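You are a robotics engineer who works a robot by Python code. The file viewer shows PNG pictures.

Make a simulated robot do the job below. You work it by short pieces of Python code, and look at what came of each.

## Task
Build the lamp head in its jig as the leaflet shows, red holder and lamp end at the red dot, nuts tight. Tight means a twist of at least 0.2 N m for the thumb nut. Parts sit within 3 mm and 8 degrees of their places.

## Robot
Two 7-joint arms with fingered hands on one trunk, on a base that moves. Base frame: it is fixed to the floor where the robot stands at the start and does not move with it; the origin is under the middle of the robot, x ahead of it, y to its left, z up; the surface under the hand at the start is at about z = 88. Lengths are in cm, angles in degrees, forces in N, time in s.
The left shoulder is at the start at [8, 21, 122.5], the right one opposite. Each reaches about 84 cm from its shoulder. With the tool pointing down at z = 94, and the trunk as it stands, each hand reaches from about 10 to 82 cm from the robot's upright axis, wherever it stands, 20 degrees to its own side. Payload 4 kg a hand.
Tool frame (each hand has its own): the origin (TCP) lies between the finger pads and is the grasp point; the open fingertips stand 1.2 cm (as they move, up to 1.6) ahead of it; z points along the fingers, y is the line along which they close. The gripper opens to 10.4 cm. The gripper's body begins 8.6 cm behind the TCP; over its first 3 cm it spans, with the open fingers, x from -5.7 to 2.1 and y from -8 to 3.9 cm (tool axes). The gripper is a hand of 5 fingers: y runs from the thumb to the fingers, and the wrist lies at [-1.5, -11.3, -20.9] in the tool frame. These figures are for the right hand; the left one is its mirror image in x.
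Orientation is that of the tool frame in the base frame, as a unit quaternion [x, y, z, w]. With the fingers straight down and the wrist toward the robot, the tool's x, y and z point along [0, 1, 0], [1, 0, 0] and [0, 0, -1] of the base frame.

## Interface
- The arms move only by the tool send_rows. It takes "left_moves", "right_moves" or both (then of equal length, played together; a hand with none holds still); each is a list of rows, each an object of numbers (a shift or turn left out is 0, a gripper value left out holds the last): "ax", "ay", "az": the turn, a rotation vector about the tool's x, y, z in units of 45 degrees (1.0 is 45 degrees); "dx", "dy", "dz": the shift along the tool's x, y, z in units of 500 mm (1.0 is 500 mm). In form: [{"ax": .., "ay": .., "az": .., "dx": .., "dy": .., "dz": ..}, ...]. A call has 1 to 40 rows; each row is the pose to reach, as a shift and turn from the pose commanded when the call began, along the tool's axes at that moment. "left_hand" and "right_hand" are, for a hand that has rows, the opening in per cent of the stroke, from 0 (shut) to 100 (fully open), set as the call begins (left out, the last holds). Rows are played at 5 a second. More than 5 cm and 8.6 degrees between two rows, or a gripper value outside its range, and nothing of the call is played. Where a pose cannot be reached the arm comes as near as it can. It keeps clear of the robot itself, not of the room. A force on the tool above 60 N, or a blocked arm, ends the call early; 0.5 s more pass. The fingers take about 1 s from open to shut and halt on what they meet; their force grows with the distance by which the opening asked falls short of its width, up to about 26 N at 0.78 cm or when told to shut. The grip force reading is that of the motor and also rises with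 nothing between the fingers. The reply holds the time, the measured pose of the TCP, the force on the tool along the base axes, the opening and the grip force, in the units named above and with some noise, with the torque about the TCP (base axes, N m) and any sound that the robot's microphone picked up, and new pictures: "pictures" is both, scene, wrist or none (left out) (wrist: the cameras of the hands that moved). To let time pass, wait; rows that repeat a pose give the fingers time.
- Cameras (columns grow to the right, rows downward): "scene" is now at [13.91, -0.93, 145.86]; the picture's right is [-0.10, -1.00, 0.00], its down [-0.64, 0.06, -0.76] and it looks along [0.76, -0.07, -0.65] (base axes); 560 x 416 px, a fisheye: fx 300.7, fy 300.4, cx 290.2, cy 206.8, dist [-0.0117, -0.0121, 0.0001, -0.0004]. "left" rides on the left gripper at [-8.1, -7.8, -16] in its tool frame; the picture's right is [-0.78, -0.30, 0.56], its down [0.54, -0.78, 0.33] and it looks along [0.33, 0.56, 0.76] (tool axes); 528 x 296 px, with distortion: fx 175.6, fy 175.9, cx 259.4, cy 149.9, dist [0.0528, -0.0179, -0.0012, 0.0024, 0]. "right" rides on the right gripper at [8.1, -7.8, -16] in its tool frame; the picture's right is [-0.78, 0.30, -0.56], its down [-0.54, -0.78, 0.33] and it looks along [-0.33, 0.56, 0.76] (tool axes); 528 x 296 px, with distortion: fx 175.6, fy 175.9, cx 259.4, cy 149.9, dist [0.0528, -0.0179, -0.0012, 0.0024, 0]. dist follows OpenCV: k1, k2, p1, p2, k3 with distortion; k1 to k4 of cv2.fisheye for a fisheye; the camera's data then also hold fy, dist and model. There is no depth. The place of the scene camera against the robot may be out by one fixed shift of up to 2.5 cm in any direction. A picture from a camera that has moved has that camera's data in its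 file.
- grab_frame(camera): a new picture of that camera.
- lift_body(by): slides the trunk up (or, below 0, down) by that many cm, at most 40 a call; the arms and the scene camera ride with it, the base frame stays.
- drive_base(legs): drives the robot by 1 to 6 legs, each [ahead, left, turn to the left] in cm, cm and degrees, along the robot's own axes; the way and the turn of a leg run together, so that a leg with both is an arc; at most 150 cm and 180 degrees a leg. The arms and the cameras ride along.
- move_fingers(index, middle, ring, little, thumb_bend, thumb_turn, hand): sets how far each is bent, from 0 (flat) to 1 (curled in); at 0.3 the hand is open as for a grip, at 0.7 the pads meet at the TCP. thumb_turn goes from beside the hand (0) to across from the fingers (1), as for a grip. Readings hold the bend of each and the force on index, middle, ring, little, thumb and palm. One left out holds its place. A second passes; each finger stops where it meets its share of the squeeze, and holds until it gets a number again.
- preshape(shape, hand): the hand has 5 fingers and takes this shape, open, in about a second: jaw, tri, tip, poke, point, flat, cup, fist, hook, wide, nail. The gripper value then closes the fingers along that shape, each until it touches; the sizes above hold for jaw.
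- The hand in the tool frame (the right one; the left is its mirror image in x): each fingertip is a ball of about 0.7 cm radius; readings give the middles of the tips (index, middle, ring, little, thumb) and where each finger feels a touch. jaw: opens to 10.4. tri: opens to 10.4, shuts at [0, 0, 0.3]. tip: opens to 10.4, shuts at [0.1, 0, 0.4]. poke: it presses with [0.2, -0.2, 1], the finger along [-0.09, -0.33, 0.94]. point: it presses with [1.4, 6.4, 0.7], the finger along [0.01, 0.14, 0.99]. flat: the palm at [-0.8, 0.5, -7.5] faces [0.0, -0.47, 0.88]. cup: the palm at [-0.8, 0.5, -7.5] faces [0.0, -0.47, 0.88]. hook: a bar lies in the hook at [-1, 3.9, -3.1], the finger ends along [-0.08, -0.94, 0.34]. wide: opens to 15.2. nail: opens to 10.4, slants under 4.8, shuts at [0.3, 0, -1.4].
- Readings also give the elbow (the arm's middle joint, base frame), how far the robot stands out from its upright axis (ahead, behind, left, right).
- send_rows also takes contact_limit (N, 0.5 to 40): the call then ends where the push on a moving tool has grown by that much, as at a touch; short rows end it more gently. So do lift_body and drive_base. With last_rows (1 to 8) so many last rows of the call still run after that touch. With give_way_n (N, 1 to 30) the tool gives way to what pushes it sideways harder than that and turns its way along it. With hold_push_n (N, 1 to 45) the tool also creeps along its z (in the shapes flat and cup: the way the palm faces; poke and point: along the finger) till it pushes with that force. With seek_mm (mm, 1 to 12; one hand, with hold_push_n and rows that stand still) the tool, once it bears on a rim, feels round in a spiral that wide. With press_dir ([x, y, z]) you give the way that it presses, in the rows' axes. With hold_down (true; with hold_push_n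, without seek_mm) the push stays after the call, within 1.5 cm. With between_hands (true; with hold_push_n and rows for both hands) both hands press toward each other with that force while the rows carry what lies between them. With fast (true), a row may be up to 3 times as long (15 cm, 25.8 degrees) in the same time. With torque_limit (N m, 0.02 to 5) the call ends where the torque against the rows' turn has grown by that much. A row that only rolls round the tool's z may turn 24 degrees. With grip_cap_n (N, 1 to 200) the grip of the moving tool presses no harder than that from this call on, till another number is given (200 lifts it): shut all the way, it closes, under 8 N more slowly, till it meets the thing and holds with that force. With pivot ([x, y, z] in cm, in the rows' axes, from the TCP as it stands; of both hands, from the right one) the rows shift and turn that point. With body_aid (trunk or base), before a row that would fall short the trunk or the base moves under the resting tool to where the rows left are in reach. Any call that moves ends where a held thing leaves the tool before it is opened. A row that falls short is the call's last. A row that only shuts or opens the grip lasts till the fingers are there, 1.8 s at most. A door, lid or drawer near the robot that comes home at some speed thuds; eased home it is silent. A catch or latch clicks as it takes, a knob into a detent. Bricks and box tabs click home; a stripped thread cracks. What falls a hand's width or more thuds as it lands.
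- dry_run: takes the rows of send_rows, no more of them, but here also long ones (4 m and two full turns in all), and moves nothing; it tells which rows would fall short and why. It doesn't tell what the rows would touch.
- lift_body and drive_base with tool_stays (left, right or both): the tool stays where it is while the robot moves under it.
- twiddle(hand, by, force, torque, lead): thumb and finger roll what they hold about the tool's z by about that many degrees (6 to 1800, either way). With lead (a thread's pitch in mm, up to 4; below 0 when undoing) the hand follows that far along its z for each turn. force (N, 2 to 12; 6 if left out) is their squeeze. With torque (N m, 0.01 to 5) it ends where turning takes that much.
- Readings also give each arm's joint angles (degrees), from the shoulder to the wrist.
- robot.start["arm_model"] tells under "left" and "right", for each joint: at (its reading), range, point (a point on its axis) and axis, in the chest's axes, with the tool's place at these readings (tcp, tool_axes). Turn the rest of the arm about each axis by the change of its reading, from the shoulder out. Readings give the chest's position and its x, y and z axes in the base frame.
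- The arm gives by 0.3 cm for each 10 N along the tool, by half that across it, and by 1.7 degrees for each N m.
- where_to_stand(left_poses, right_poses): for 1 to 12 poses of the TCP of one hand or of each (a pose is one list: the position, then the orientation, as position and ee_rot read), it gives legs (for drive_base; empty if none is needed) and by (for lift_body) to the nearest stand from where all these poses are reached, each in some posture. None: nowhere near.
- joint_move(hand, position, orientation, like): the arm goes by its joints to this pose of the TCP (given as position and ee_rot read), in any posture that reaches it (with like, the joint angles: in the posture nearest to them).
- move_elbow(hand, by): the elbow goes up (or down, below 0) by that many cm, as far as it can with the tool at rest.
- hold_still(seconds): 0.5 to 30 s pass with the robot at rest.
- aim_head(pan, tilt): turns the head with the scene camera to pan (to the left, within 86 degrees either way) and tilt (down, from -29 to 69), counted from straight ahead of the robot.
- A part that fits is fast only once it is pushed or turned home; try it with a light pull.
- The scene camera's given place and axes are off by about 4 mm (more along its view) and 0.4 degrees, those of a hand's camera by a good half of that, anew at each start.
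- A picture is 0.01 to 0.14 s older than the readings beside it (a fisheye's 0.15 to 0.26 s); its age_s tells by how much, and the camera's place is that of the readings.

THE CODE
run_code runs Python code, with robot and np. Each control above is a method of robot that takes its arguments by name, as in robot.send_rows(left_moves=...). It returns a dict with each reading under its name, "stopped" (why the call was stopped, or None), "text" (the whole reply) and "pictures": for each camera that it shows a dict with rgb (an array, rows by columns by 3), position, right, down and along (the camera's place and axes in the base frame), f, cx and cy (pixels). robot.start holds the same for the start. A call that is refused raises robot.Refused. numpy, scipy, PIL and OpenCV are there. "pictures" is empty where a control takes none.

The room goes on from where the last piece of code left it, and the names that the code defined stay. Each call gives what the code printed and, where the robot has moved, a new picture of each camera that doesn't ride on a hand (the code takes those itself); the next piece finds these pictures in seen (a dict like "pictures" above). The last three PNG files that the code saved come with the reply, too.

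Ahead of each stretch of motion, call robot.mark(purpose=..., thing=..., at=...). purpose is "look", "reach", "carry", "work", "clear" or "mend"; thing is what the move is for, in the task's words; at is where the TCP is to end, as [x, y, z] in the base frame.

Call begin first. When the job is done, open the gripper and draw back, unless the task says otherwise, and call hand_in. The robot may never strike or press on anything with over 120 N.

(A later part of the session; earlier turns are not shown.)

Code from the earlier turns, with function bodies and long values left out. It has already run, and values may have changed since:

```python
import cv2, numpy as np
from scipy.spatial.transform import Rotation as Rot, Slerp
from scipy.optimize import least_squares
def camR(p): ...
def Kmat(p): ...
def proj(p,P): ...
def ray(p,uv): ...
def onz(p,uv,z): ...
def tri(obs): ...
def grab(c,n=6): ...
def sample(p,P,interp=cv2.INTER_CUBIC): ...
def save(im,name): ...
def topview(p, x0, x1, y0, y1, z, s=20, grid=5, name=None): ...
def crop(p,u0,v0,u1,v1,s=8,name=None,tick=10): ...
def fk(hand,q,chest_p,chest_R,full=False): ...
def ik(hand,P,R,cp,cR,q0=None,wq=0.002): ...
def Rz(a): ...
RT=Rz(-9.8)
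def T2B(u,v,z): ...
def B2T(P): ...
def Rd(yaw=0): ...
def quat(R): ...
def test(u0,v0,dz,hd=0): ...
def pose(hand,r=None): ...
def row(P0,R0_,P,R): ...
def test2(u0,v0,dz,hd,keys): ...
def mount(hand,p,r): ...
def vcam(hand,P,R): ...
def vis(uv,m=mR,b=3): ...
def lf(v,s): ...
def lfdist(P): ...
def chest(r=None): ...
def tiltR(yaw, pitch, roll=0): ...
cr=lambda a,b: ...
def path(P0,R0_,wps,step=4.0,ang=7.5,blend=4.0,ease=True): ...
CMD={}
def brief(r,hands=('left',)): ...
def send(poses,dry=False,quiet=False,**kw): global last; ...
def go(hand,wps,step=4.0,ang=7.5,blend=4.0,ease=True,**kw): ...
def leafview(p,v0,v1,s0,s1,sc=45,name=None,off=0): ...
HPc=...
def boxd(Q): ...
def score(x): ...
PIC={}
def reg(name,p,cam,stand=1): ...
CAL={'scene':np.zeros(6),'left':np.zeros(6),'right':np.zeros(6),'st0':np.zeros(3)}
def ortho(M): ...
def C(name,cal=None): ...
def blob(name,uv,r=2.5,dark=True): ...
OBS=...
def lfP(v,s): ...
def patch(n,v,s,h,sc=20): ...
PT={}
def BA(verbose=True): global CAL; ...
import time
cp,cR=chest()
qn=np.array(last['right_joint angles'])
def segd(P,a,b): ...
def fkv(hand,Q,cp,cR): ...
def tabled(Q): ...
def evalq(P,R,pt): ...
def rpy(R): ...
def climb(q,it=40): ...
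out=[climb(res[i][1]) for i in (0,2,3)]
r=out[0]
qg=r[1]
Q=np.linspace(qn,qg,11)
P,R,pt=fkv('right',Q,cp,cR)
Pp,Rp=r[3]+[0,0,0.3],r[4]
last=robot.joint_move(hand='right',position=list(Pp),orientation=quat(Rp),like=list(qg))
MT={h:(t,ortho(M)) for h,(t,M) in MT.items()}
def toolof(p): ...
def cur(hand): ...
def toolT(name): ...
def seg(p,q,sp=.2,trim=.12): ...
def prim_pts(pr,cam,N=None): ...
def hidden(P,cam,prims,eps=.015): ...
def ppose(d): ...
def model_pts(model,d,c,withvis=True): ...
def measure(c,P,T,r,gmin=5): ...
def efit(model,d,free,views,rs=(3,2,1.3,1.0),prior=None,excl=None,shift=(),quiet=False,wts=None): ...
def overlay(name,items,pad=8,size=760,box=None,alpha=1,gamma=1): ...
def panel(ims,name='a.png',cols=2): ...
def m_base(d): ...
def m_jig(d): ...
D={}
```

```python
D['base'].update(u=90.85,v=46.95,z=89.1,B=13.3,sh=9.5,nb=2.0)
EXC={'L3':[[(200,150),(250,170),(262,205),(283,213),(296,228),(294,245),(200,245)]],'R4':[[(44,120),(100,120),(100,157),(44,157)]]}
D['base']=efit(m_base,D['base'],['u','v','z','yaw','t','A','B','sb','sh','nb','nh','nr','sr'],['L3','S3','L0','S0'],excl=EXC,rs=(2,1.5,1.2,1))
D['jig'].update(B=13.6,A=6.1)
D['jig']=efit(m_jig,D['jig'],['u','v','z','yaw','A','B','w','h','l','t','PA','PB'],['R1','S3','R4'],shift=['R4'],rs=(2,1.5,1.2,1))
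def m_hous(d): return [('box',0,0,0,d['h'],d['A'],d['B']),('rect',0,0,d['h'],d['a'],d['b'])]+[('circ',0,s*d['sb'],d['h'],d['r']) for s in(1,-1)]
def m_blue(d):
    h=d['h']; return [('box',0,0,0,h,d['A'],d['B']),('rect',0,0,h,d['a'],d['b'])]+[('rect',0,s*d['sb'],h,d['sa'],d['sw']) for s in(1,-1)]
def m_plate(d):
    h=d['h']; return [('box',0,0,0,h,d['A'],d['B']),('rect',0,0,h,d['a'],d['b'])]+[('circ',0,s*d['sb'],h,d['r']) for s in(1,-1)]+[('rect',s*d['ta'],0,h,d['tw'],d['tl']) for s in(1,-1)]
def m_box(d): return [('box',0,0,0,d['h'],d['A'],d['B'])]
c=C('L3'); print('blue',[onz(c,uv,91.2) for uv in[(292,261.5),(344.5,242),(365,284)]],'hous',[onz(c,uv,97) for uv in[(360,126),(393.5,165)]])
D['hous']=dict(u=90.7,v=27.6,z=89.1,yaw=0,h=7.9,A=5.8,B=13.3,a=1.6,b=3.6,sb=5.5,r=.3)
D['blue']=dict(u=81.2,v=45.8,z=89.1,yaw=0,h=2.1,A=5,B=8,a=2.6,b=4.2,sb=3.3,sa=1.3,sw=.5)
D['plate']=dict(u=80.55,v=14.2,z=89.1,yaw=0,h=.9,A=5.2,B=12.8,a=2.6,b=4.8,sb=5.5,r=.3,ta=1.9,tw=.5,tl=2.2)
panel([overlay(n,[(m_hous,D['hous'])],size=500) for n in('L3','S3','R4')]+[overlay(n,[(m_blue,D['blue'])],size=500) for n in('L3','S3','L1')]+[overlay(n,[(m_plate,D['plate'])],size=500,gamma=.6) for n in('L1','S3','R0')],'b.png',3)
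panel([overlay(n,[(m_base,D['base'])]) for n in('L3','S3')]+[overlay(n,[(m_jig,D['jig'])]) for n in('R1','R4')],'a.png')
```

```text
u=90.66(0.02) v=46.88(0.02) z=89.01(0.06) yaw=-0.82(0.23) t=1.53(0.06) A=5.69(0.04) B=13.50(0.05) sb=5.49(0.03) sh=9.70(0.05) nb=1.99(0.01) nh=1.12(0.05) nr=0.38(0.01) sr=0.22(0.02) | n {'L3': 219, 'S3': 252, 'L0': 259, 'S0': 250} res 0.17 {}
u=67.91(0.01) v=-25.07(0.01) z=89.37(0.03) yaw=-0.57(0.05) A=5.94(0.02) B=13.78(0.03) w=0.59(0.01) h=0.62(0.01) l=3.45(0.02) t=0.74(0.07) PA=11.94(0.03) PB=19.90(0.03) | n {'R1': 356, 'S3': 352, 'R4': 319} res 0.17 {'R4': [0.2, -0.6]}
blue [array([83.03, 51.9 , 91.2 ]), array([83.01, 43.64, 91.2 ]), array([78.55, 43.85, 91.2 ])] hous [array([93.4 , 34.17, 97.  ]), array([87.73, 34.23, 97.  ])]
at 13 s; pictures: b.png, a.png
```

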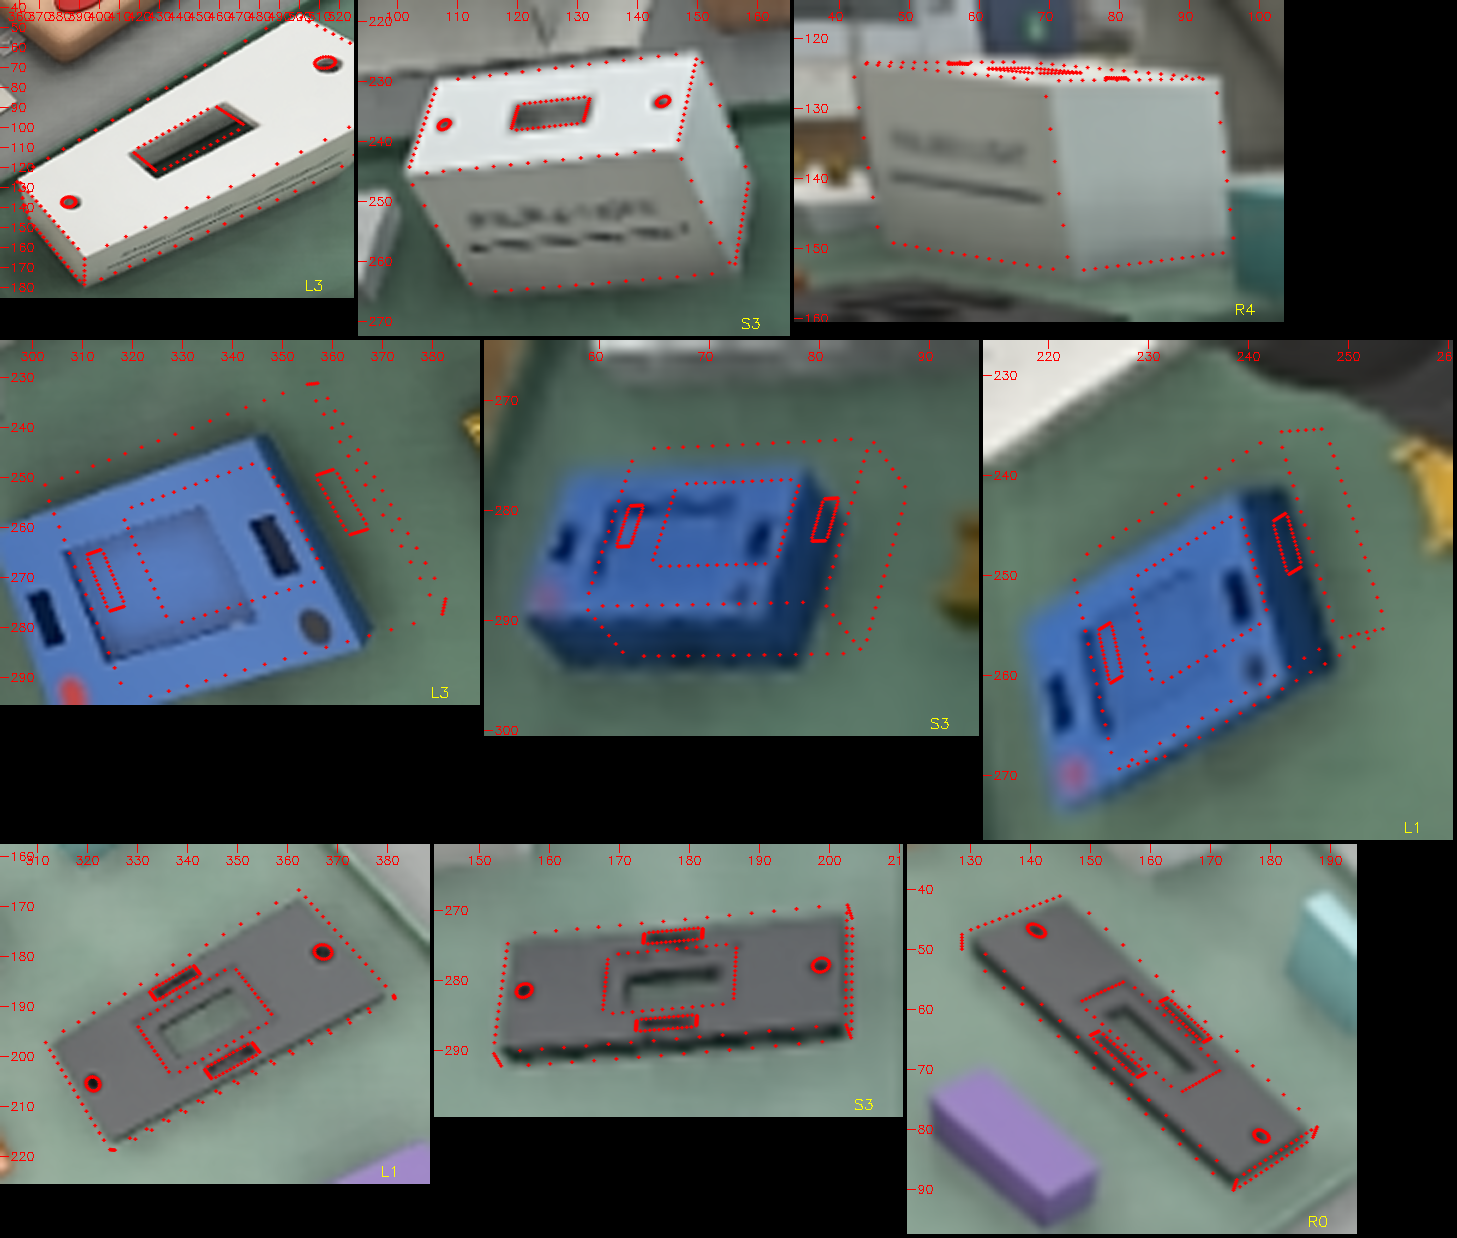

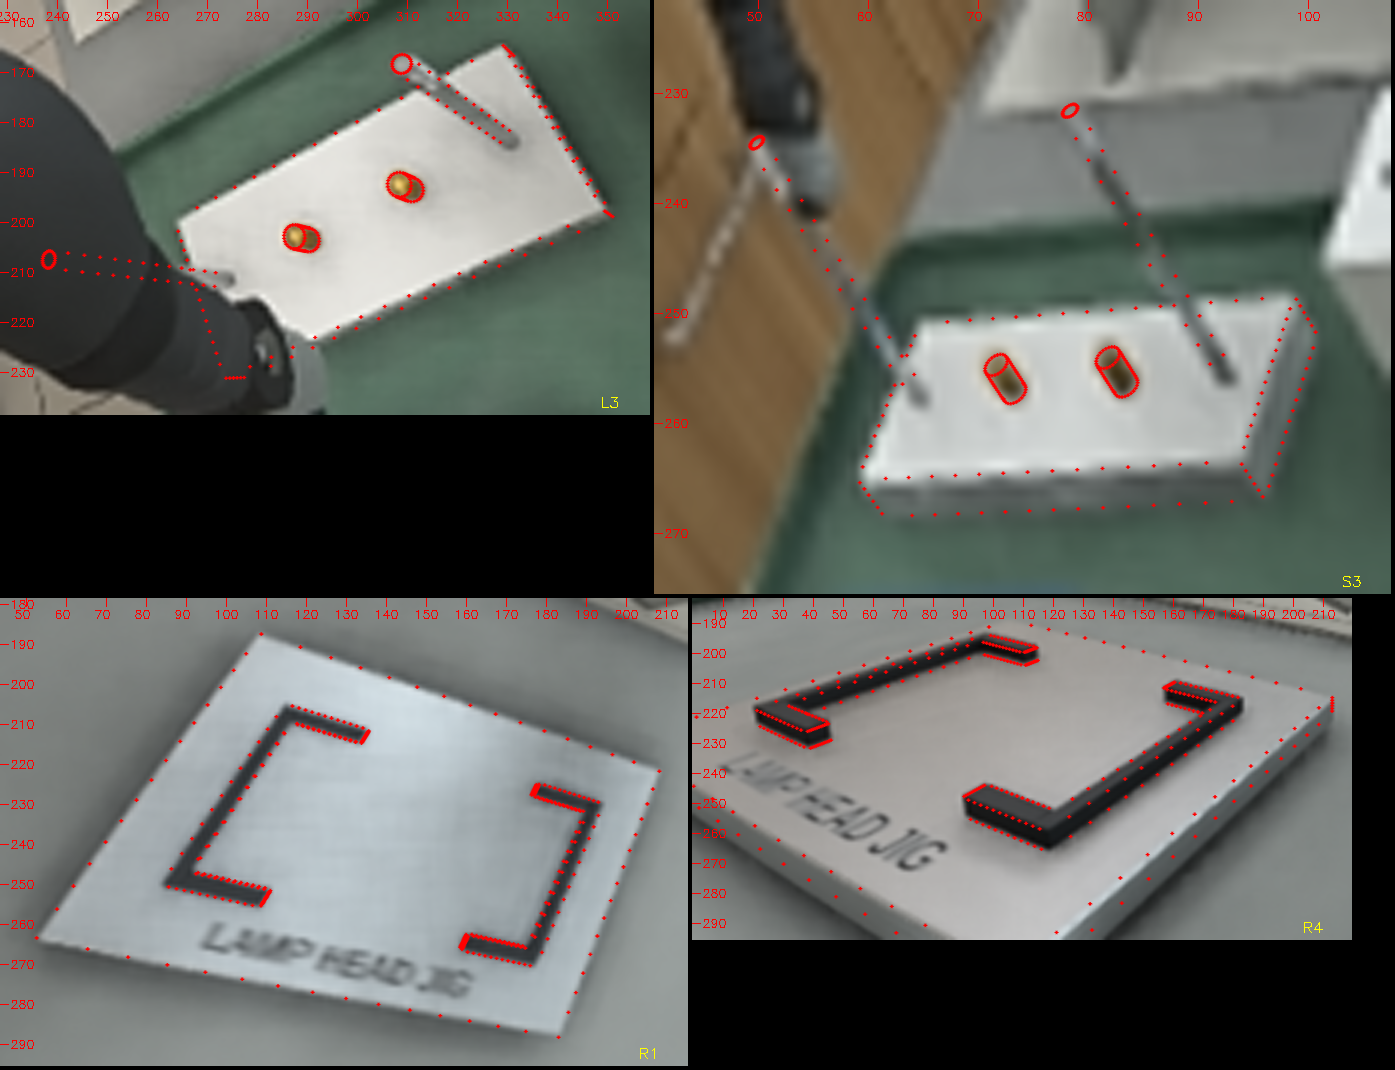

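```python
D['blue'].update(u=80.75,v=47.8,A=4.5,B=8.1,a=2.9,b=4.3,sb=3.25,sa=1.5,sw=.55)
D['blue']=efit(m_blue,D['blue'],['u','v','yaw','h','A','B','a','b','sb','sa','sw'],['L3','S3','L1'],rs=(2,1.5,1.2,1))
D['hous'].update(u=90.6,a=1.8,b=3.8)
D['hous']=efit(m_hous,D['hous'],['u','v','z','yaw','h','A','B','a','b','sb','r'],['L3','S3','R4','L0','L1'],rs=(2,1.5,1.2,1))
D['plate'].update(A=4.9,B=12.7)
D['plate']=efit(m_plate,D['plate'],['u','v','yaw','h','A','B','a','b','sb','r','ta','tw','tl'],['L1','S3','R0','L0'],rs=(2,1.5,1.2,1))
D['jig'].update(t=1.1)
GO={'base':(m_base,['u','v','z','yaw','t','A','B','sb','sh','nb','nh','nr','sr'],['L3','S3','L0','R4']),
'jig':(m_jig,['u','v','z','yaw','A','B','w','h','l','t','PA','PB'],['R1','S3','R4']),
'blue':(m_blue,['u','v','z','yaw','h','A','B','a','b','sb','sa','sw'],['L3','S3','L1','L0']),
'hous':(m_hous,['u','v','z','yaw','h','A','B','a','b','sb','r'],['L3','S3','R4','L0','L1','R0']),
'plate':(m_plate,['u','v','z','yaw','h','A','B','a','b','sb','r','ta','tw','tl'],['L1','S3','R0','L0','R4'])}
EXG={'base':EXC}
from scipy.sparse import lil_matrix
def gfit(GO,rs=(1.3,1.0),usept=True):
    global CAL
    sig=np.r_[1.5,1.5,1.5,.4,.4,.4,[.2]*3,[.22]*3,[.2]*3,[.22]*3,.5,.5,.5]
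    ks=[k for k in OBS if k[0] in 'fnr' or k[:2]=='bp' or k[0]=='h'] if usept else []
    names=sorted({n for k in ks for n in OBS[k]}|{n for o in GO.values() for n in o[2]})
    idx={n:[i for i,k in enumerate(ks) if n in OBS[k]] for n in names}; uvs={n:np.array([OBS[ks[i]][n] for i in idx[n]]) for n in names}
    for r in rs:
        M={}
        for k,(model,free,views) in GO.items():
            for n in views:
                c=C(n); P,T,v=model_pts(model,D[k],c); q,nn,ok,w=measure(c,P,T,r); ok&=v
                for poly in EXG.get(k,{}).get(n,[]): ok&=np.array([cv2.pointPolygonTest(np.float32(poly),(float(a),float(b)),False)<0 for a,b in proj(c,P)])
                M[k,n]=(q[ok],nn[ok],ok,w[ok])
        x0=np.r_[CAL['scene'],CAL['left'],CAL['right'],CAL['st0'],np.ravel([PT[k] for k in ks]),[D[k][p] for k in GO for p in GO[k][1]]]; no=21+3*len(ks); cache={}
        def un(x):
            cal={'scene':x[:6],'left':x[6:12],'right':x[12:18],'st0':x[18:21]}; i=no; E={}
            for k in GO:
                E[k]=dict(D[k]); E[k].update(zip(GO[k][1],map(float,x[i:i+len(GO[k][1])]))); i+=len(GO[k][1])
            return cal,x[21:no].reshape(-1,3),E
        def f(x):
            cal,X,E=un(x); cams={n:C(n,cal) for n in names}; o=[x[:21]/sig,(x[no:]-x0[no:])/1.0]
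            o+=[((proj(cams[n],X[idx[n]])-uvs[n])/(.6 if n=='S0' else .3)).ravel() for n in names if idx[n]]
            for (k,n),(q,nn,ok,w) in M.items():
                key=(k,n,tuple(E[k].values()),tuple(cams[n]['position']),tuple(cams[n]['along']),tuple(cams[n]['right']))
                if key not in cache:
                    P,_,_=model_pts(GO[k][0],E[k],cams[n],False); cache[key]=((proj(cams[n],P[ok])-q)*nn).sum(1)*np.sqrt(w)/.6
                o.append(cache[key])
            return np.concatenate(o)
        s=least_squares(f,x0,loss='cauchy',f_scale=1.0,max_nfev=12,x_scale=.1); CAL,X,E=un(s.x); D.update(E)
        for i,k in enumerate(ks): PT[k]=X[i]
    sd=np.sqrt(np.diag(np.linalg.pinv(s.jac.T@s.jac))); print(CAL,'\nsd',sd[:21])
    for k in GO: print(k,{p:round(D[k][p],2) for p in GO[k][1]})
t0=time.time(); gfit(GO); print(time.time()-t0)
```

```text
u=80.79(0.01) v=47.89(0.01) yaw=-0.39(0.13) h=2.01(0.02) A=4.57(0.02) B=8.33(0.03) a=2.58(0.03) b=4.36(0.04) sb=3.36(0.01) sa=1.22(0.02) sw=0.64(0.02) | n {'L3': 230, 'S3': 212, 'L1': 222} res 0.12 {}
u=90.52(0.01) v=27.59(0.01) z=88.95(0.04) yaw=-0.38(0.10) h=8.15(0.05) A=5.70(0.02) B=13.46(0.02) a=1.85(0.03) b=4.20(0.03) sb=5.42(0.01) r=0.38(0.01) | n {'L3': 180, 'S3': 194, 'R4': 135, 'L0': 167, 'L1': 144} res 0.19 {}
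u=80.53(0.02) v=14.21(0.01) yaw=-0.39(0.15) h=0.88(0.02) A=4.88(0.04) B=12.54(0.03) a=3.11(0.06) b=4.63(0.08) sb=5.48(0.02) r=0.33(0.01) ta=1.86(0.02) tw=0.51(0.04) tl=2.10(0.03) | n {'L1': 243, 'S3': 249, 'R0': 245, 'L0': 258} res 0.16 {}
{'scene': array([ 0.62, -0.99, -1.19, -0.31,  0.55, -0.23]), 'left': array([-0.29,  0.16,  0.7 , -0.46,  0.15, -0.02]), 'right': array([ 0.1 , -0.27, -0.06, -0.37,  0.47,  0.02]), 'st0': array([ 0.02,  0.18, -0.08])} 
sd [0.13 0.22 0.09 0.13 0.06 0.05 0.06 0.21 0.05 0.03 0.04 0.04 0.19 0.09 0.07 0.06 0.04 0.04 0.05 0.09 0.05]
base {'u': 90.86, 'v': 47.16, 'z': 88.43, 'yaw': -0.61, 't': 1.45, 'A': 5.75, 'B': 13.57, 'sb': 5.5, 'sh': 9.89, 'nb': 1.98, 'nh': 1.26, 'nr': 0.38, 'sr': 0.23}
jig {'u': 67.85, 'v': -24.98, 'z': 89.53, 'yaw': -0.42, 'A': 5.95, 'B': 13.77, 'w': 0.58, 'h': 0.64, 'l': 3.44, 't': 1.27, 'PA': 11.94, 'PB': 19.9}
blue {'u': 80.88, 'v': 48.21, 'z': 88.42, 'yaw': -0.49, 'h': 2.19, 'A': 4.6, 'B': 8.37, 'a': 2.61, 'b': 4.41, 'sb': 3.38, 'sa': 1.23, 'sw': 0.64}
hous {'u': 90.68, 'v': 27.75, 'z': 88.5, 'yaw': -0.42, 'h': 8.23, 'A': 5.75, 'B': 13.49, 'a': 1.85, 'b': 4.23, 'sb': 5.46, 'r': 0.38}
plate {'u': 80.62, 'v': 14.38, 'z': 88.54, 'yaw': -0.35, 'h': 1.08, 'A': 4.78, 'B': 12.55, 'a': 3.14, 'b': 4.63, 'sb': 5.5, 'r': 0.33, 'ta': 1.87, 'tw': 0.5, 'tl': 2.09}
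26.062875986099243
at 13 s; pictures: none, as the robot has not moved
```

```python
YW=-0.45
def snap(n,cams='L',k=8):
    for c in cams: reg(c+str(n),grab({'L':'left','R':'right','S':'scene'}[c],k),{'L':'left','R':'right','S':'scene'}[c])
def mark(purpose,thing,t): robot.mark(purpose=purpose,thing=thing,at=[float(x) for x in T2B(*t)])
mark('reach','base plate',(90.75,45.3,89.9))
go('left',[(T2B(90.75,45.3,101.5),Rd(YW)),(T2B(90.75,45.3,93),Rd(YW))],step=2.5,blend=1.5,left_hand=76,contact_limit=6)
snap(5,'LRS')
print(last['left_fingertips'])
panel([overlay('L5',[(m_base,D['base'])],pad=30),overlay('S5',[(m_base,D['base'])],pad=20),overlay('R5',[(m_base,D['base'])],pad=20)])
```

```text
t=17.7 stopped=None
 left T=[90.86 45.06 92.95] rpy=[-0.06 -0.25 -0.5 ] F=[ 0.77  0.23 -0.5 ] M=[ 0.03 -0.02 -0.03] w=7.89 gf=0.1 ff=[0.0, 0.1, 0.1, 0.0, 0.1, 0.1] q=[ 46.  63. -28.  40.  41. -65. -26.]
 left joints allow a turn about the tool's z of: [30.0, -90.0]
[[-0.75, 4.73, 0.36], [0.8, 4.59, 0.39], [2.47, -0.66, -5.48], [3.73, -0.77, -6.1], [0.02, -4.72, 0.29]]
at 18 s; pictures: scene, a.png
```

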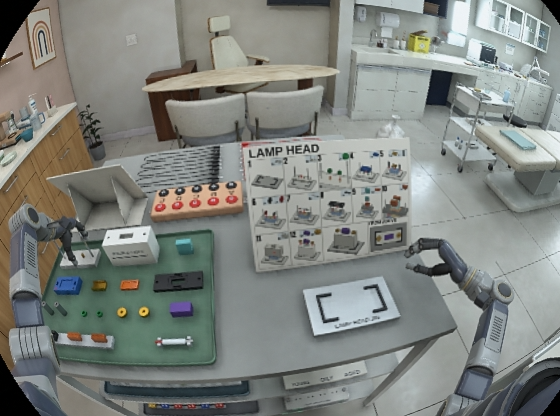

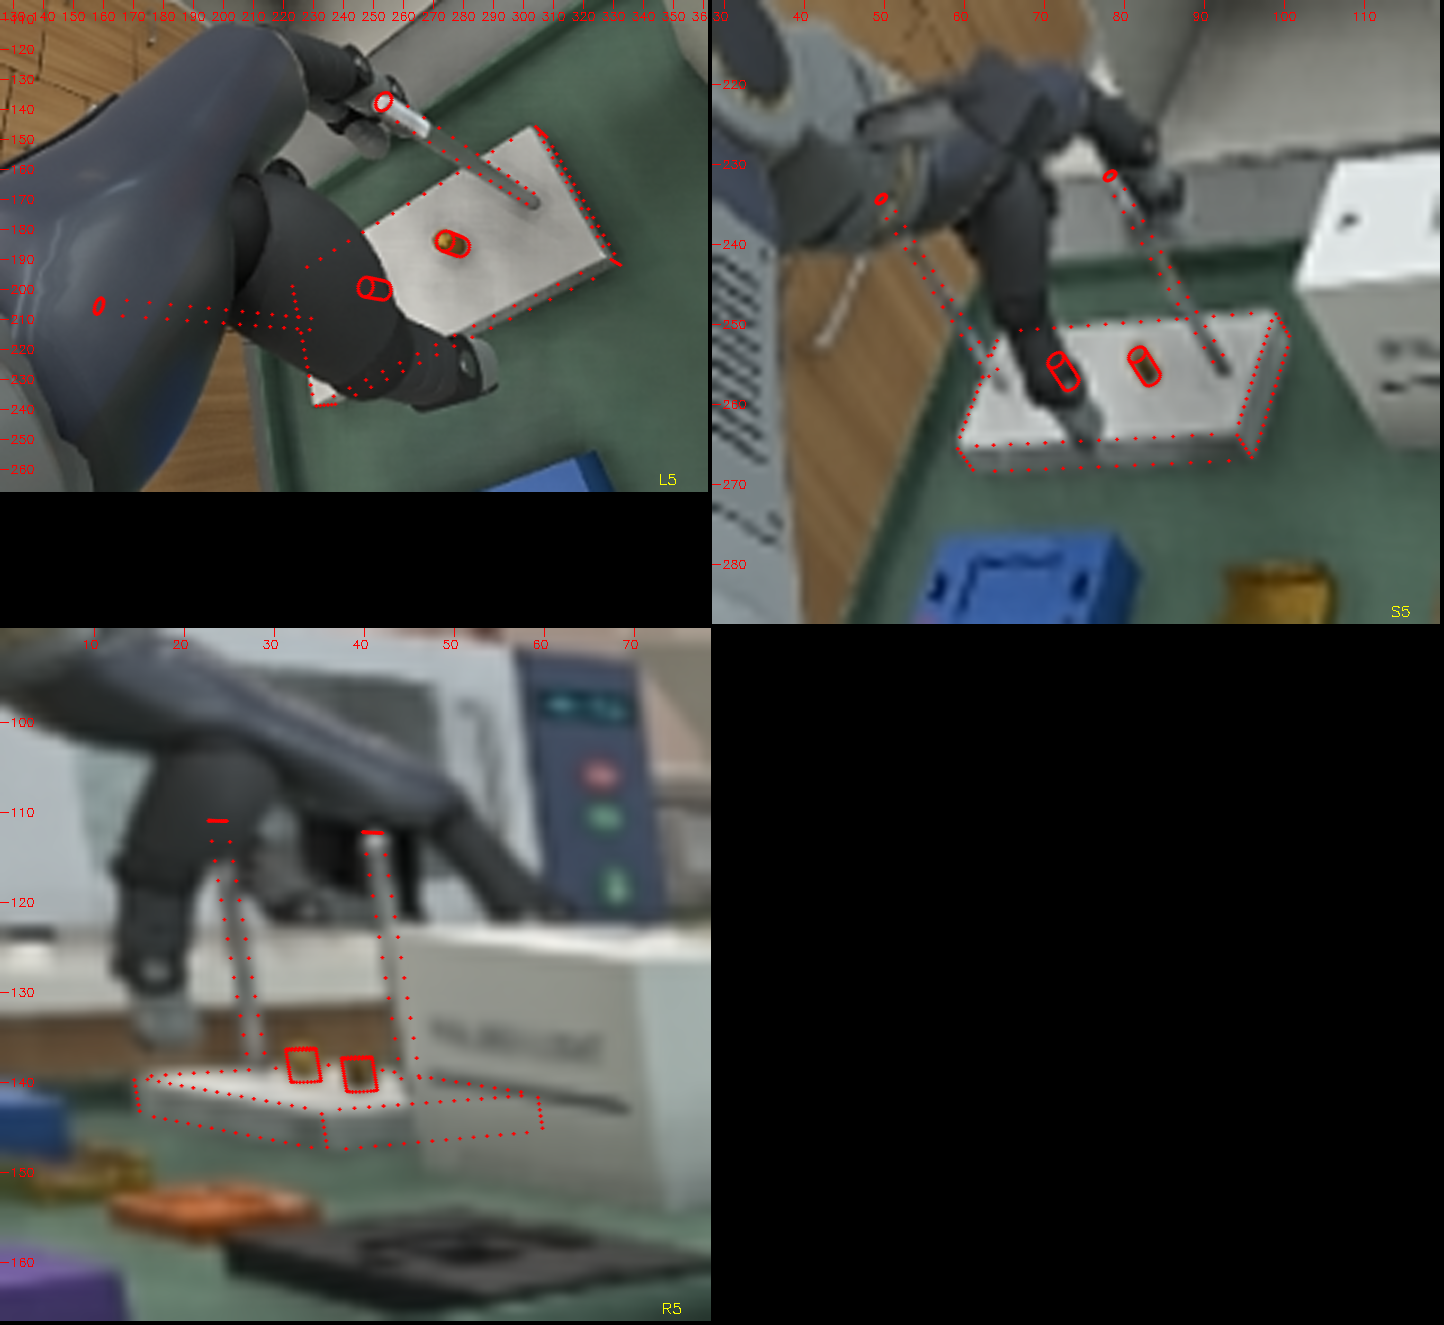

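```python
EXC['L5']=[[(100,100),(230,110),(258,130),(252,137),(256,144),(262,150),(255,160),(245,175),(260,200),(290,216),(294,236),(262,242),(235,230),(100,240)]]
GO['base'][2].append('L5'); GO['hous'][2].append('L5'); GO['blue'][2].append('L5')
gfit(GO,rs=(1.2,))
def tipview(name,tips,box=(215,110,315,255),s=8):
    P,R=toolT(name); c=C(name); im=crop(c,*box,s)
    for t in tips:
        X=P+R@np.array(t); uv=proj(c,X); rad=.7*175.6/((X-c['position'])@c['along'])
        cv2.circle(im,(int((uv[0]-box[0]+.5)*s),int((uv[1]-box[1]+.5)*s)),int(rad*s),(255,0,0),1)
    return im
panel([tipview('L5',last['left_fingertips']),tipview('L1',robot.start['left_fingertips'],box=(215,115,315,260))])
```

```text
{'scene': array([ 0.7 , -0.98, -1.09, -0.28,  0.53, -0.21]), 'left': array([-0.13,  0.07,  0.69, -0.45,  0.01, -0.01]), 'right': array([ 0.14, -0.29, -0.02, -0.37,  0.48,  0.03]), 'st0': array([ 0.01,  0.07, -0.04])} 
sd [0.12 0.2  0.09 0.12 0.06 0.04 0.05 0.17 0.04 0.02 0.03 0.03 0.16 0.08 0.06 0.06 0.04 0.04 0.04 0.08 0.05]
base {'u': 90.91, 'v': 47.06, 'z': 88.48, 'yaw': -0.55, 't': 1.45, 'A': 5.73, 'B': 13.51, 'sb': 5.5, 'sh': 9.84, 'nb': 1.98, 'nh': 1.27, 'nr': 0.37, 'sr': 0.22}
jig {'u': 67.9, 'v': -25.01, 'z': 89.55, 'yaw': -0.43, 'A': 5.95, 'B': 13.76, 'w': 0.58, 'h': 0.64, 'l': 3.44, 't': 1.26, 'PA': 11.94, 'PB': 19.89}
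blue {'u': 80.95, 'v': 48.08, 'z': 88.49, 'yaw': -0.49, 'h': 2.16, 'A': 4.65, 'B': 8.33, 'a': 2.61, 'b': 4.4, 'sb': 3.37, 'sa': 1.23, 'sw': 0.65}
hous {'u': 90.72, 'v': 27.66, 'z': 88.53, 'yaw': -0.4, 'h': 8.19, 'A': 5.74, 'B': 13.47, 'a': 1.86, 'b': 4.22, 'sb': 5.45, 'r': 0.38}
plate {'u': 80.68, 'v': 14.3, 'z': 88.51, 'yaw': -0.35, 'h': 1.11, 'A': 4.76, 'B': 12.53, 'a': 3.15, 'b': 4.65, 'sb': 5.49, 'r': 0.32, 'ta': 1.87, 'tw': 0.5, 'tl': 2.09}
at 18 s; pictures: a.png
```

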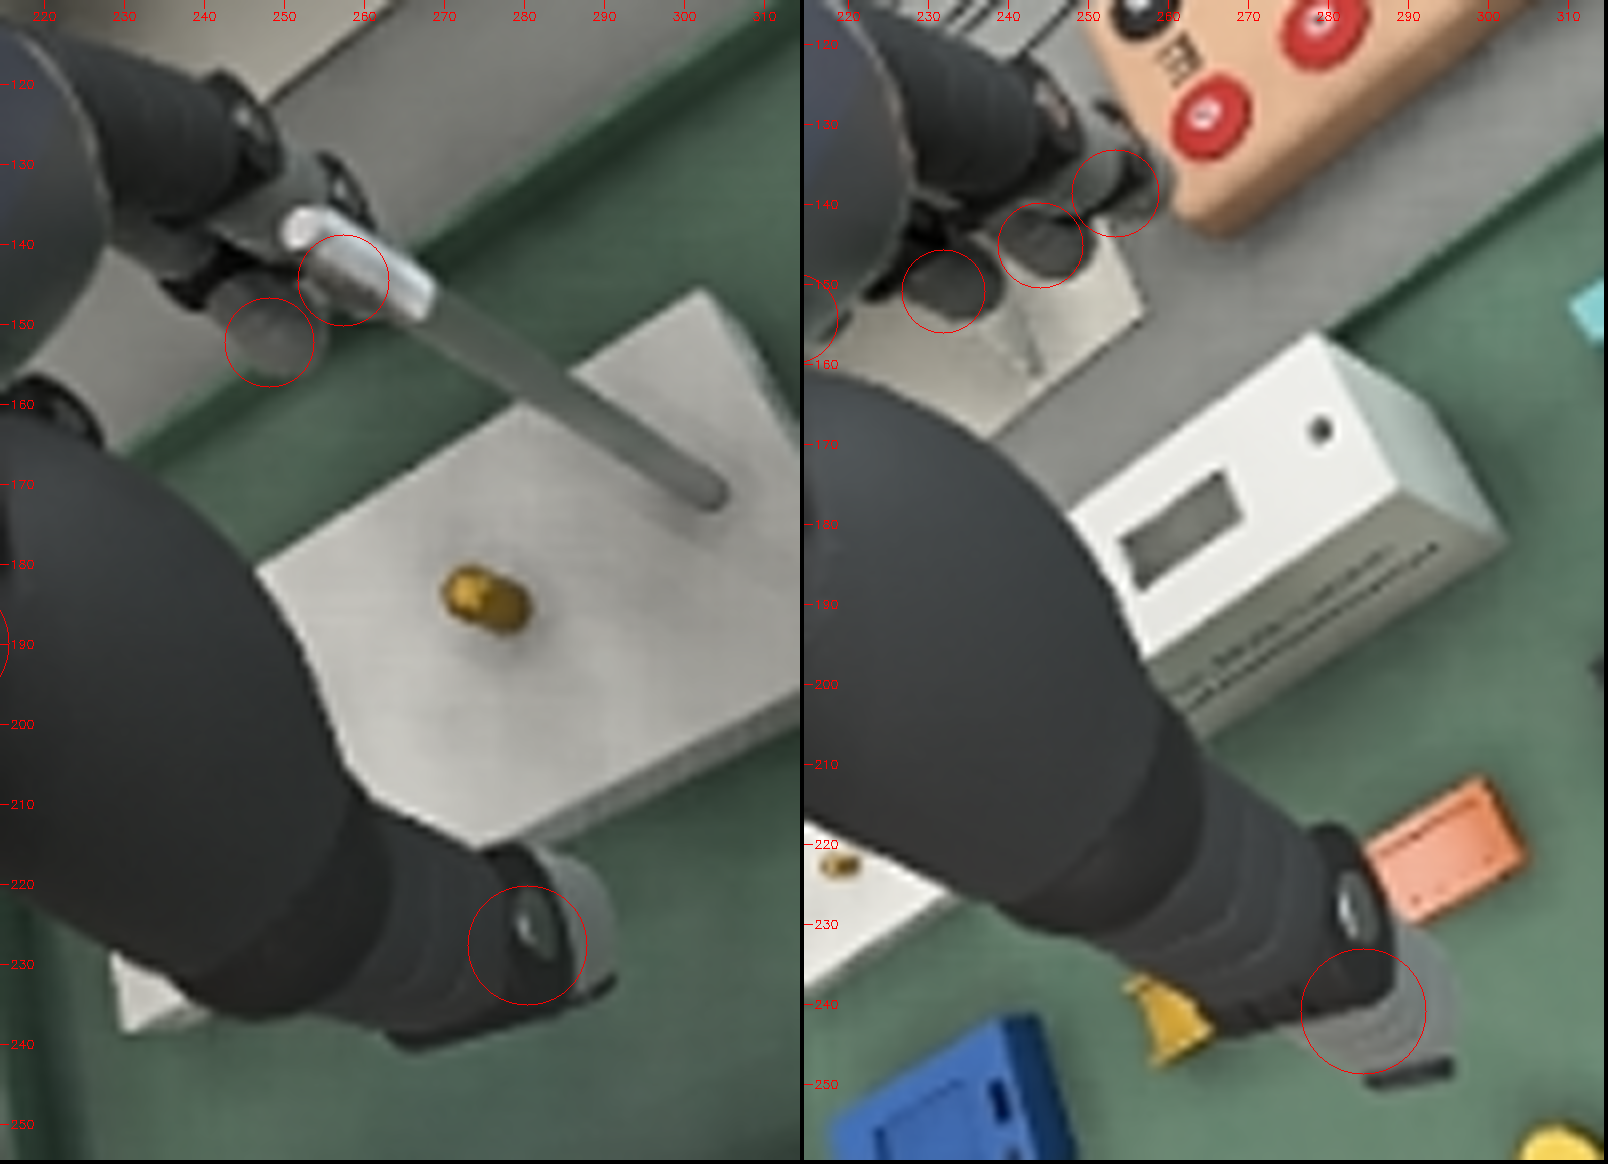

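```python
import inspect
TIPOBS=[('L5',last['left_fingertips'][1],(249.6,151.2)),('L1',robot.start['left_fingertips'][2],(233.5,149)),('L1',robot.start['left_fingertips'][1],(245.3,143.6))]
def gfit(GO,rs=(1.3,1.0),usept=True):
    global CAL
    sig=np.r_[1.5,1.5,1.5,.4,.4,.4,[.2]*3,[.22]*3,[.2]*3,[.22]*3,.5,.5,.5]
    ks=[k for k in OBS if k[0] in 'fnr' or k[:2]=='bp' or k[0]=='h'] if usept else []
    names=sorted({n for k in ks for n in OBS[k]}|{n for o in GO.values() for n in o[2]}|{t[0] for t in TIPOBS})
    idx={n:[i for i,k in enumerate(ks) if n in OBS[k]] for n in names}; uvs={n:np.array([OBS[ks[i]][n] for i in idx[n]]) for n in names}
    tp=[(n,toolT(n)[0]+toolT(n)[1]@np.array(t),np.array(uv)) for n,t,uv in TIPOBS]
    for r in rs:
        M={}
        for k,(model,free,views) in GO.items():
            for n in views:
                c=C(n); P,T,v=model_pts(model,D[k],c); q,nn,ok,w=measure(c,P,T,r); ok&=v
                for poly in EXG.get(k,{}).get(n,[]): ok&=np.array([cv2.pointPolygonTest(np.float32(poly),(float(a),float(b)),False)<0 for a,b in proj(c,P)])
                M[k,n]=(q[ok],nn[ok],ok,w[ok])
        x0=np.r_[CAL['scene'],CAL['left'],CAL['right'],CAL['st0'],np.ravel([PT[k] for k in ks]),[D[k][p] for k in GO for p in GO[k][1]]]; no=21+3*len(ks); cache={}
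        def un(x):
            cal={'scene':x[:6],'left':x[6:12],'right':x[12:18],'st0':x[18:21]}; i=no; E={}
            for k in GO:
                E[k]=dict(D[k]); E[k].update(zip(GO[k][1],map(float,x[i:i+len(GO[k][1])]))); i+=len(GO[k][1])
            return cal,x[21:no].reshape(-1,3),E
        def f(x):
            cal,X,E=un(x); cams={n:C(n,cal) for n in names}; o=[(x[no:]-x0[no:])/1.0]
            o+=[np.repeat(x[:21]/sig/3,9)]+[np.repeat((proj(cams[n],X_)-uv)/.5/3,9) for n,X_,uv in tp]
            o+=[((proj(cams[n],X[idx[n]])-uvs[n])/(.6 if n=='S0' else .3)).ravel() for n in names if idx[n]]
            for (k,n),(q,nn,ok,w) in M.items():
                key=(k,n,tuple(E[k].values()),tuple(cams[n]['position']),tuple(cams[n]['along']),tuple(cams[n]['right']))
                if key not in cache:
                    P,_,_=model_pts(GO[k][0],E[k],cams[n],False); cache[key]=((proj(cams[n],P[ok])-q)*nn).sum(1)*np.sqrt(w)/.6
                o.append(cache[key])
            return np.concatenate(o)
        s=least_squares(f,x0,loss='cauchy',f_scale=1.0,max_nfev=12,x_scale=.1); CAL,X,E=un(s.x); D.update(E)
        for i,k in enumerate(ks): PT[k]=X[i]
    print(CAL)
    for k in GO: print(k,{p:round(D[k][p],2) for p in GO[k][1]})
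gfit(GO,rs=(1.2,))
def meas(hand='left'):
    p=dict(robot.grab_frame(camera=hand)['pictures'][hand]); p['cam']=hand; return toolof(p)
def cur(hand): return CMD.get(hand) or meas(hand)
TRK=[]
def trk():
    P,R=meas(); c=CMD.get('left')
    if c: e=np.r_[B2T(P-c[0]),B2T(Rot.from_matrix(R@c[1].T).as_rotvec(degrees=True))]; TRK.append(e); print(' trk',e)
CMD['left']=None
def line(hand,segs,R=None,**kw):
    """segs: [(target in table coords, cm per row)]"""
    P0,R0_=cur(hand); CMD[hand]=(P0,R0_); R=R0_ if R is None else R; ps=[]; P=P0; first=True
    for t,st in segs:
        Q=T2B(*t); n=max(1,int(np.ceil(np.linalg.norm(Q-P)/st-1e-6)))
        for i in range(1,n+1): ps.append((P+(Q-P)*i/n,Slerp([0,1],Rot.from_matrix([R0_,R]))(i/n).as_matrix() if first else R))
        P=Q; first=False
    r=send({hand:ps},**kw); trk(); return r
b=D['base']; gu,gv=b['u'],b['v']-1.7
line('left',[((gu,gv,90.5),.5),((gu,gv,89.1),.1)],R=Rd(YW),contact_limit=2.5)
print(last['left_fingertips'])
```

```text
{'scene': array([ 0.66, -0.85, -1.23, -0.21,  0.48, -0.21]), 'left': array([-0.19,  0.27,  0.63, -0.41, -0.05, -0.06]), 'right': array([ 0.09, -0.2 , -0.07, -0.26,  0.41,  0.04]), 'st0': array([-0.  ,  0.1 , -0.05])}
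base {'u': 90.76, 'v': 47.19, 'z': 88.52, 'yaw': -0.48, 't': 1.48, 'A': 5.72, 'B': 13.44, 'sb': 5.49, 'sh': 9.81, 'nb': 1.98, 'nh': 1.29, 'nr': 0.38, 'sr': 0.22}
jig {'u': 67.84, 'v': -24.93, 'z': 89.49, 'yaw': -0.39, 'A': 5.96, 'B': 13.77, 'w': 0.58, 'h': 0.64, 'l': 3.44, 't': 1.27, 'PA': 11.96, 'PB': 19.91}
blue {'u': 80.81, 'v': 48.21, 'z': 88.53, 'yaw': -0.39, 'h': 2.17, 'A': 4.65, 'B': 8.32, 'a': 2.65, 'b': 4.39, 'sb': 3.36, 'sa': 1.23, 'sw': 0.65}
hous {'u': 90.59, 'v': 27.81, 'z': 88.58, 'yaw': -0.35, 'h': 8.19, 'A': 5.72, 'B': 13.47, 'a': 1.86, 'b': 4.22, 'sb': 5.45, 'r': 0.38}
plate {'u': 80.58, 'v': 14.44, 'z': 88.5, 'yaw': -0.32, 'h': 1.13, 'A': 4.76, 'B': 12.55, 'a': 3.15, 'b': 4.67, 'sb': 5.5, 'r': 0.32, 'ta': 1.87, 'tw': 0.5, 'tl': 2.09}
t=21.7 stopped=stopped in row 17 (left hand): the force on the tool changed by as much as was asked; the commanded pose now lies on the row's line, as far along as the tool got
 left T=[90.75 45.45 89.61] rpy=[ 0.03 -0.32 -0.5 ] F=[0.74 0.43 1.3 ] M=[-0.   -0.04 -0.02] w=7.97 gf=0.1 ff=[0.0, 0.6, 0.0, 0.1, 0.0, 0.1] q=[ 45.  61. -28.  37.  41. -61. -29.]
 left_touch: [-, [1.27, 4.89, 1.2], -, -, -] | left joints allow a turn about the tool's z of: [20.0, -90.0] | stopped in row 17 (left hand): the force on the tool changed by as much as was asked; the commanded pose now lies on the row's line, as far along as the tool got
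[[-0.75, 4.73, 0.36], [0.9, 4.56, 0.44], [2.47, -0.66, -5.48], [3.73, -0.77, -6.1], [0.02, -4.72, 0.29]]
at 22 s; pictures: scene
```

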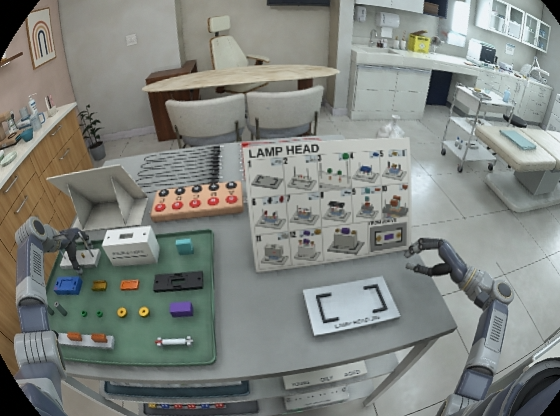

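```python
TRAY=88.42
def here(): P,R=cur('left'); return B2T(P)
def grip(op,dz=0,n=1,**kw):
    P,R=cur('left'); CMD['left']=(P,R); r=send({'left':[(P+[0,0,dz],R)]*n},left_hand=op,**kw); print(' tips',r['left_fingertips']); return r
grip(0,.25,n=6)
snap(6,'LS')
panel([overlay('L6',[(m_base,D['base'])],pad=20),overlay('S6',[(m_base,D['base'])],pad=20)])
```

```text
t=23.4 stopped=None
 left T=[90.73 45.38 89.67] rpy=[ 0.1  -0.23 -0.5 ] F=[-1.12  0.01  0.4 ] M=[0.01 0.03 0.01] w=5.33 gf=26.5 ff=[5.9, 5.4, 0.0, 0.0, 11.7, 0.0] q=[ 45.  61. -28.  37.  41. -61. -28.]
 left_mean force: [0.24, 0.04, 0.02] | left_touch: [[-0.95, 3.07, 0.36], [0.81, 2.97, 0.42], -, -, [0.03, -2.79, 0.33]] | right_mean force: [-0.02, 0.24, 0.03] | left joints allow a turn about the tool's z of: [20.0, -90.0]
 tips [[-0.92, 3.37, 0.42], [0.78, 3.37, 0.44], [2.53, -0.75, -5.63], [3.62, -0.77, -6.26], [-0.04, -3.41, 0.25]]
at 23 s; pictures: scene, a.png
```

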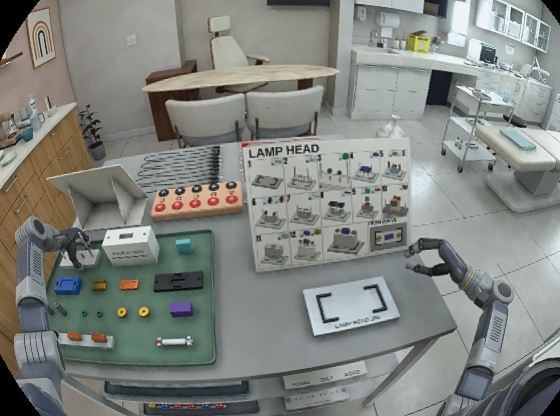

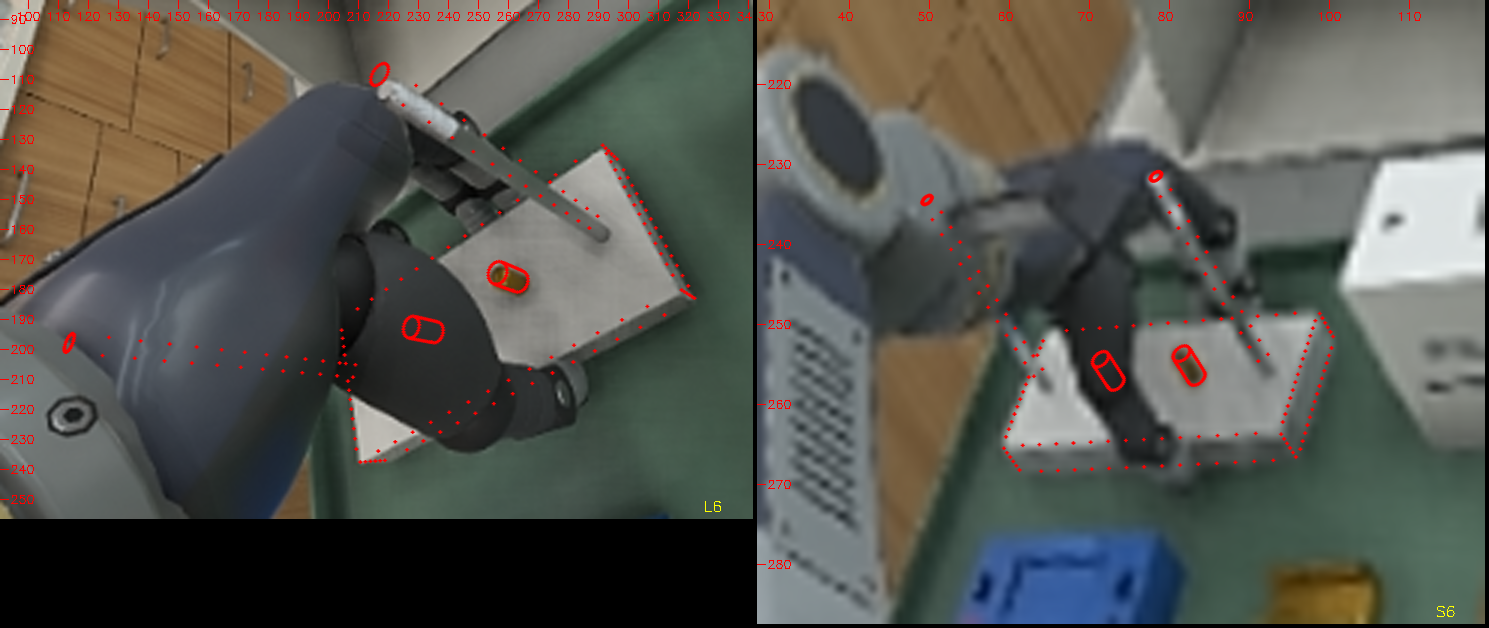

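```python
J=D['jig']; YW=-0.4
wp=[(T2B(90.73,45.4,94),Rd(YW)),(T2B(78,41,100.5),Rd(YW)),(T2B(68,10,99),Rd(YW)),(T2B(J['u'],J['v']-1.8,97),Rd(YW)),(T2B(J['u'],J['v']-1.8,92.4),Rd(YW))]
t=go('left',wp,dry=True,blend=3); print(t)
if 'short' not in t:
    mark('carry','base plate',(J['u'],J['v']-1.8,90.7))
    go('left',wp,blend=3); trk(); print(B2T(last['left_elbow']))
    snap(7,'LR')
    def inhand(d,name):
        o,R=ppose(d); P,Rt=toolT(name); return Rt.T@(o-P),Rt.T@R
    def fromhand(d,ih,name=None,PR=None):
        P,Rt=PR or toolT(name); o=P+Rt@ih[0]; e=Rot.from_matrix(Rt@ih[1]).as_euler('xyz',degrees=True); d=dict(d); d.update(u=o[0],v=o[1],z=o[2],rx=e[0],ry=e[1],yaw=e[2]); return d
    H=fromhand(D['base'],inhand(D['base'],'L6'),'L7')
    panel([overlay(n,[(m_base,H),(m_jig,J)],size=900) for n in('L7','R7')])
```

```text
every row is in reach
left fingertips at the last pose, as now bent (base frame): [[65.3, -39.5, 92.0], [65.6, -37.8, 92.0], [61.9, -35.4, 98.1], [62.0, -34.3, 98.8], [58.8, -37.4, 92.2]]
t=29.6 stopped=None
 left T=[ 67.83 -26.69  92.51] rpy=[-0.03  0.32 -0.5 ] F=[ 0.95  0.37 -2.3 ] M=[-0.03  0.02  0.02] w=4.64 gf=26.0 ff=[12.8, 12.3, 0.0, 0.0, 25.1, 0.0] q=[-34.  58. -48.  61.   4. -95.  75.]
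 left_touch: [[-0.91, 3.05, 0.37], [0.8, 2.93, 0.45], -, -, [-0.03, -2.78, 0.33]] | left joints allow a turn about the tool's z of: [140.0, -50.0]
 trk [ 0.08  0.12  0.08 -0.02  0.28 -0.11]
[ 53.19   3.72 105.2 ]
at 30 s; pictures: scene, a.png
```

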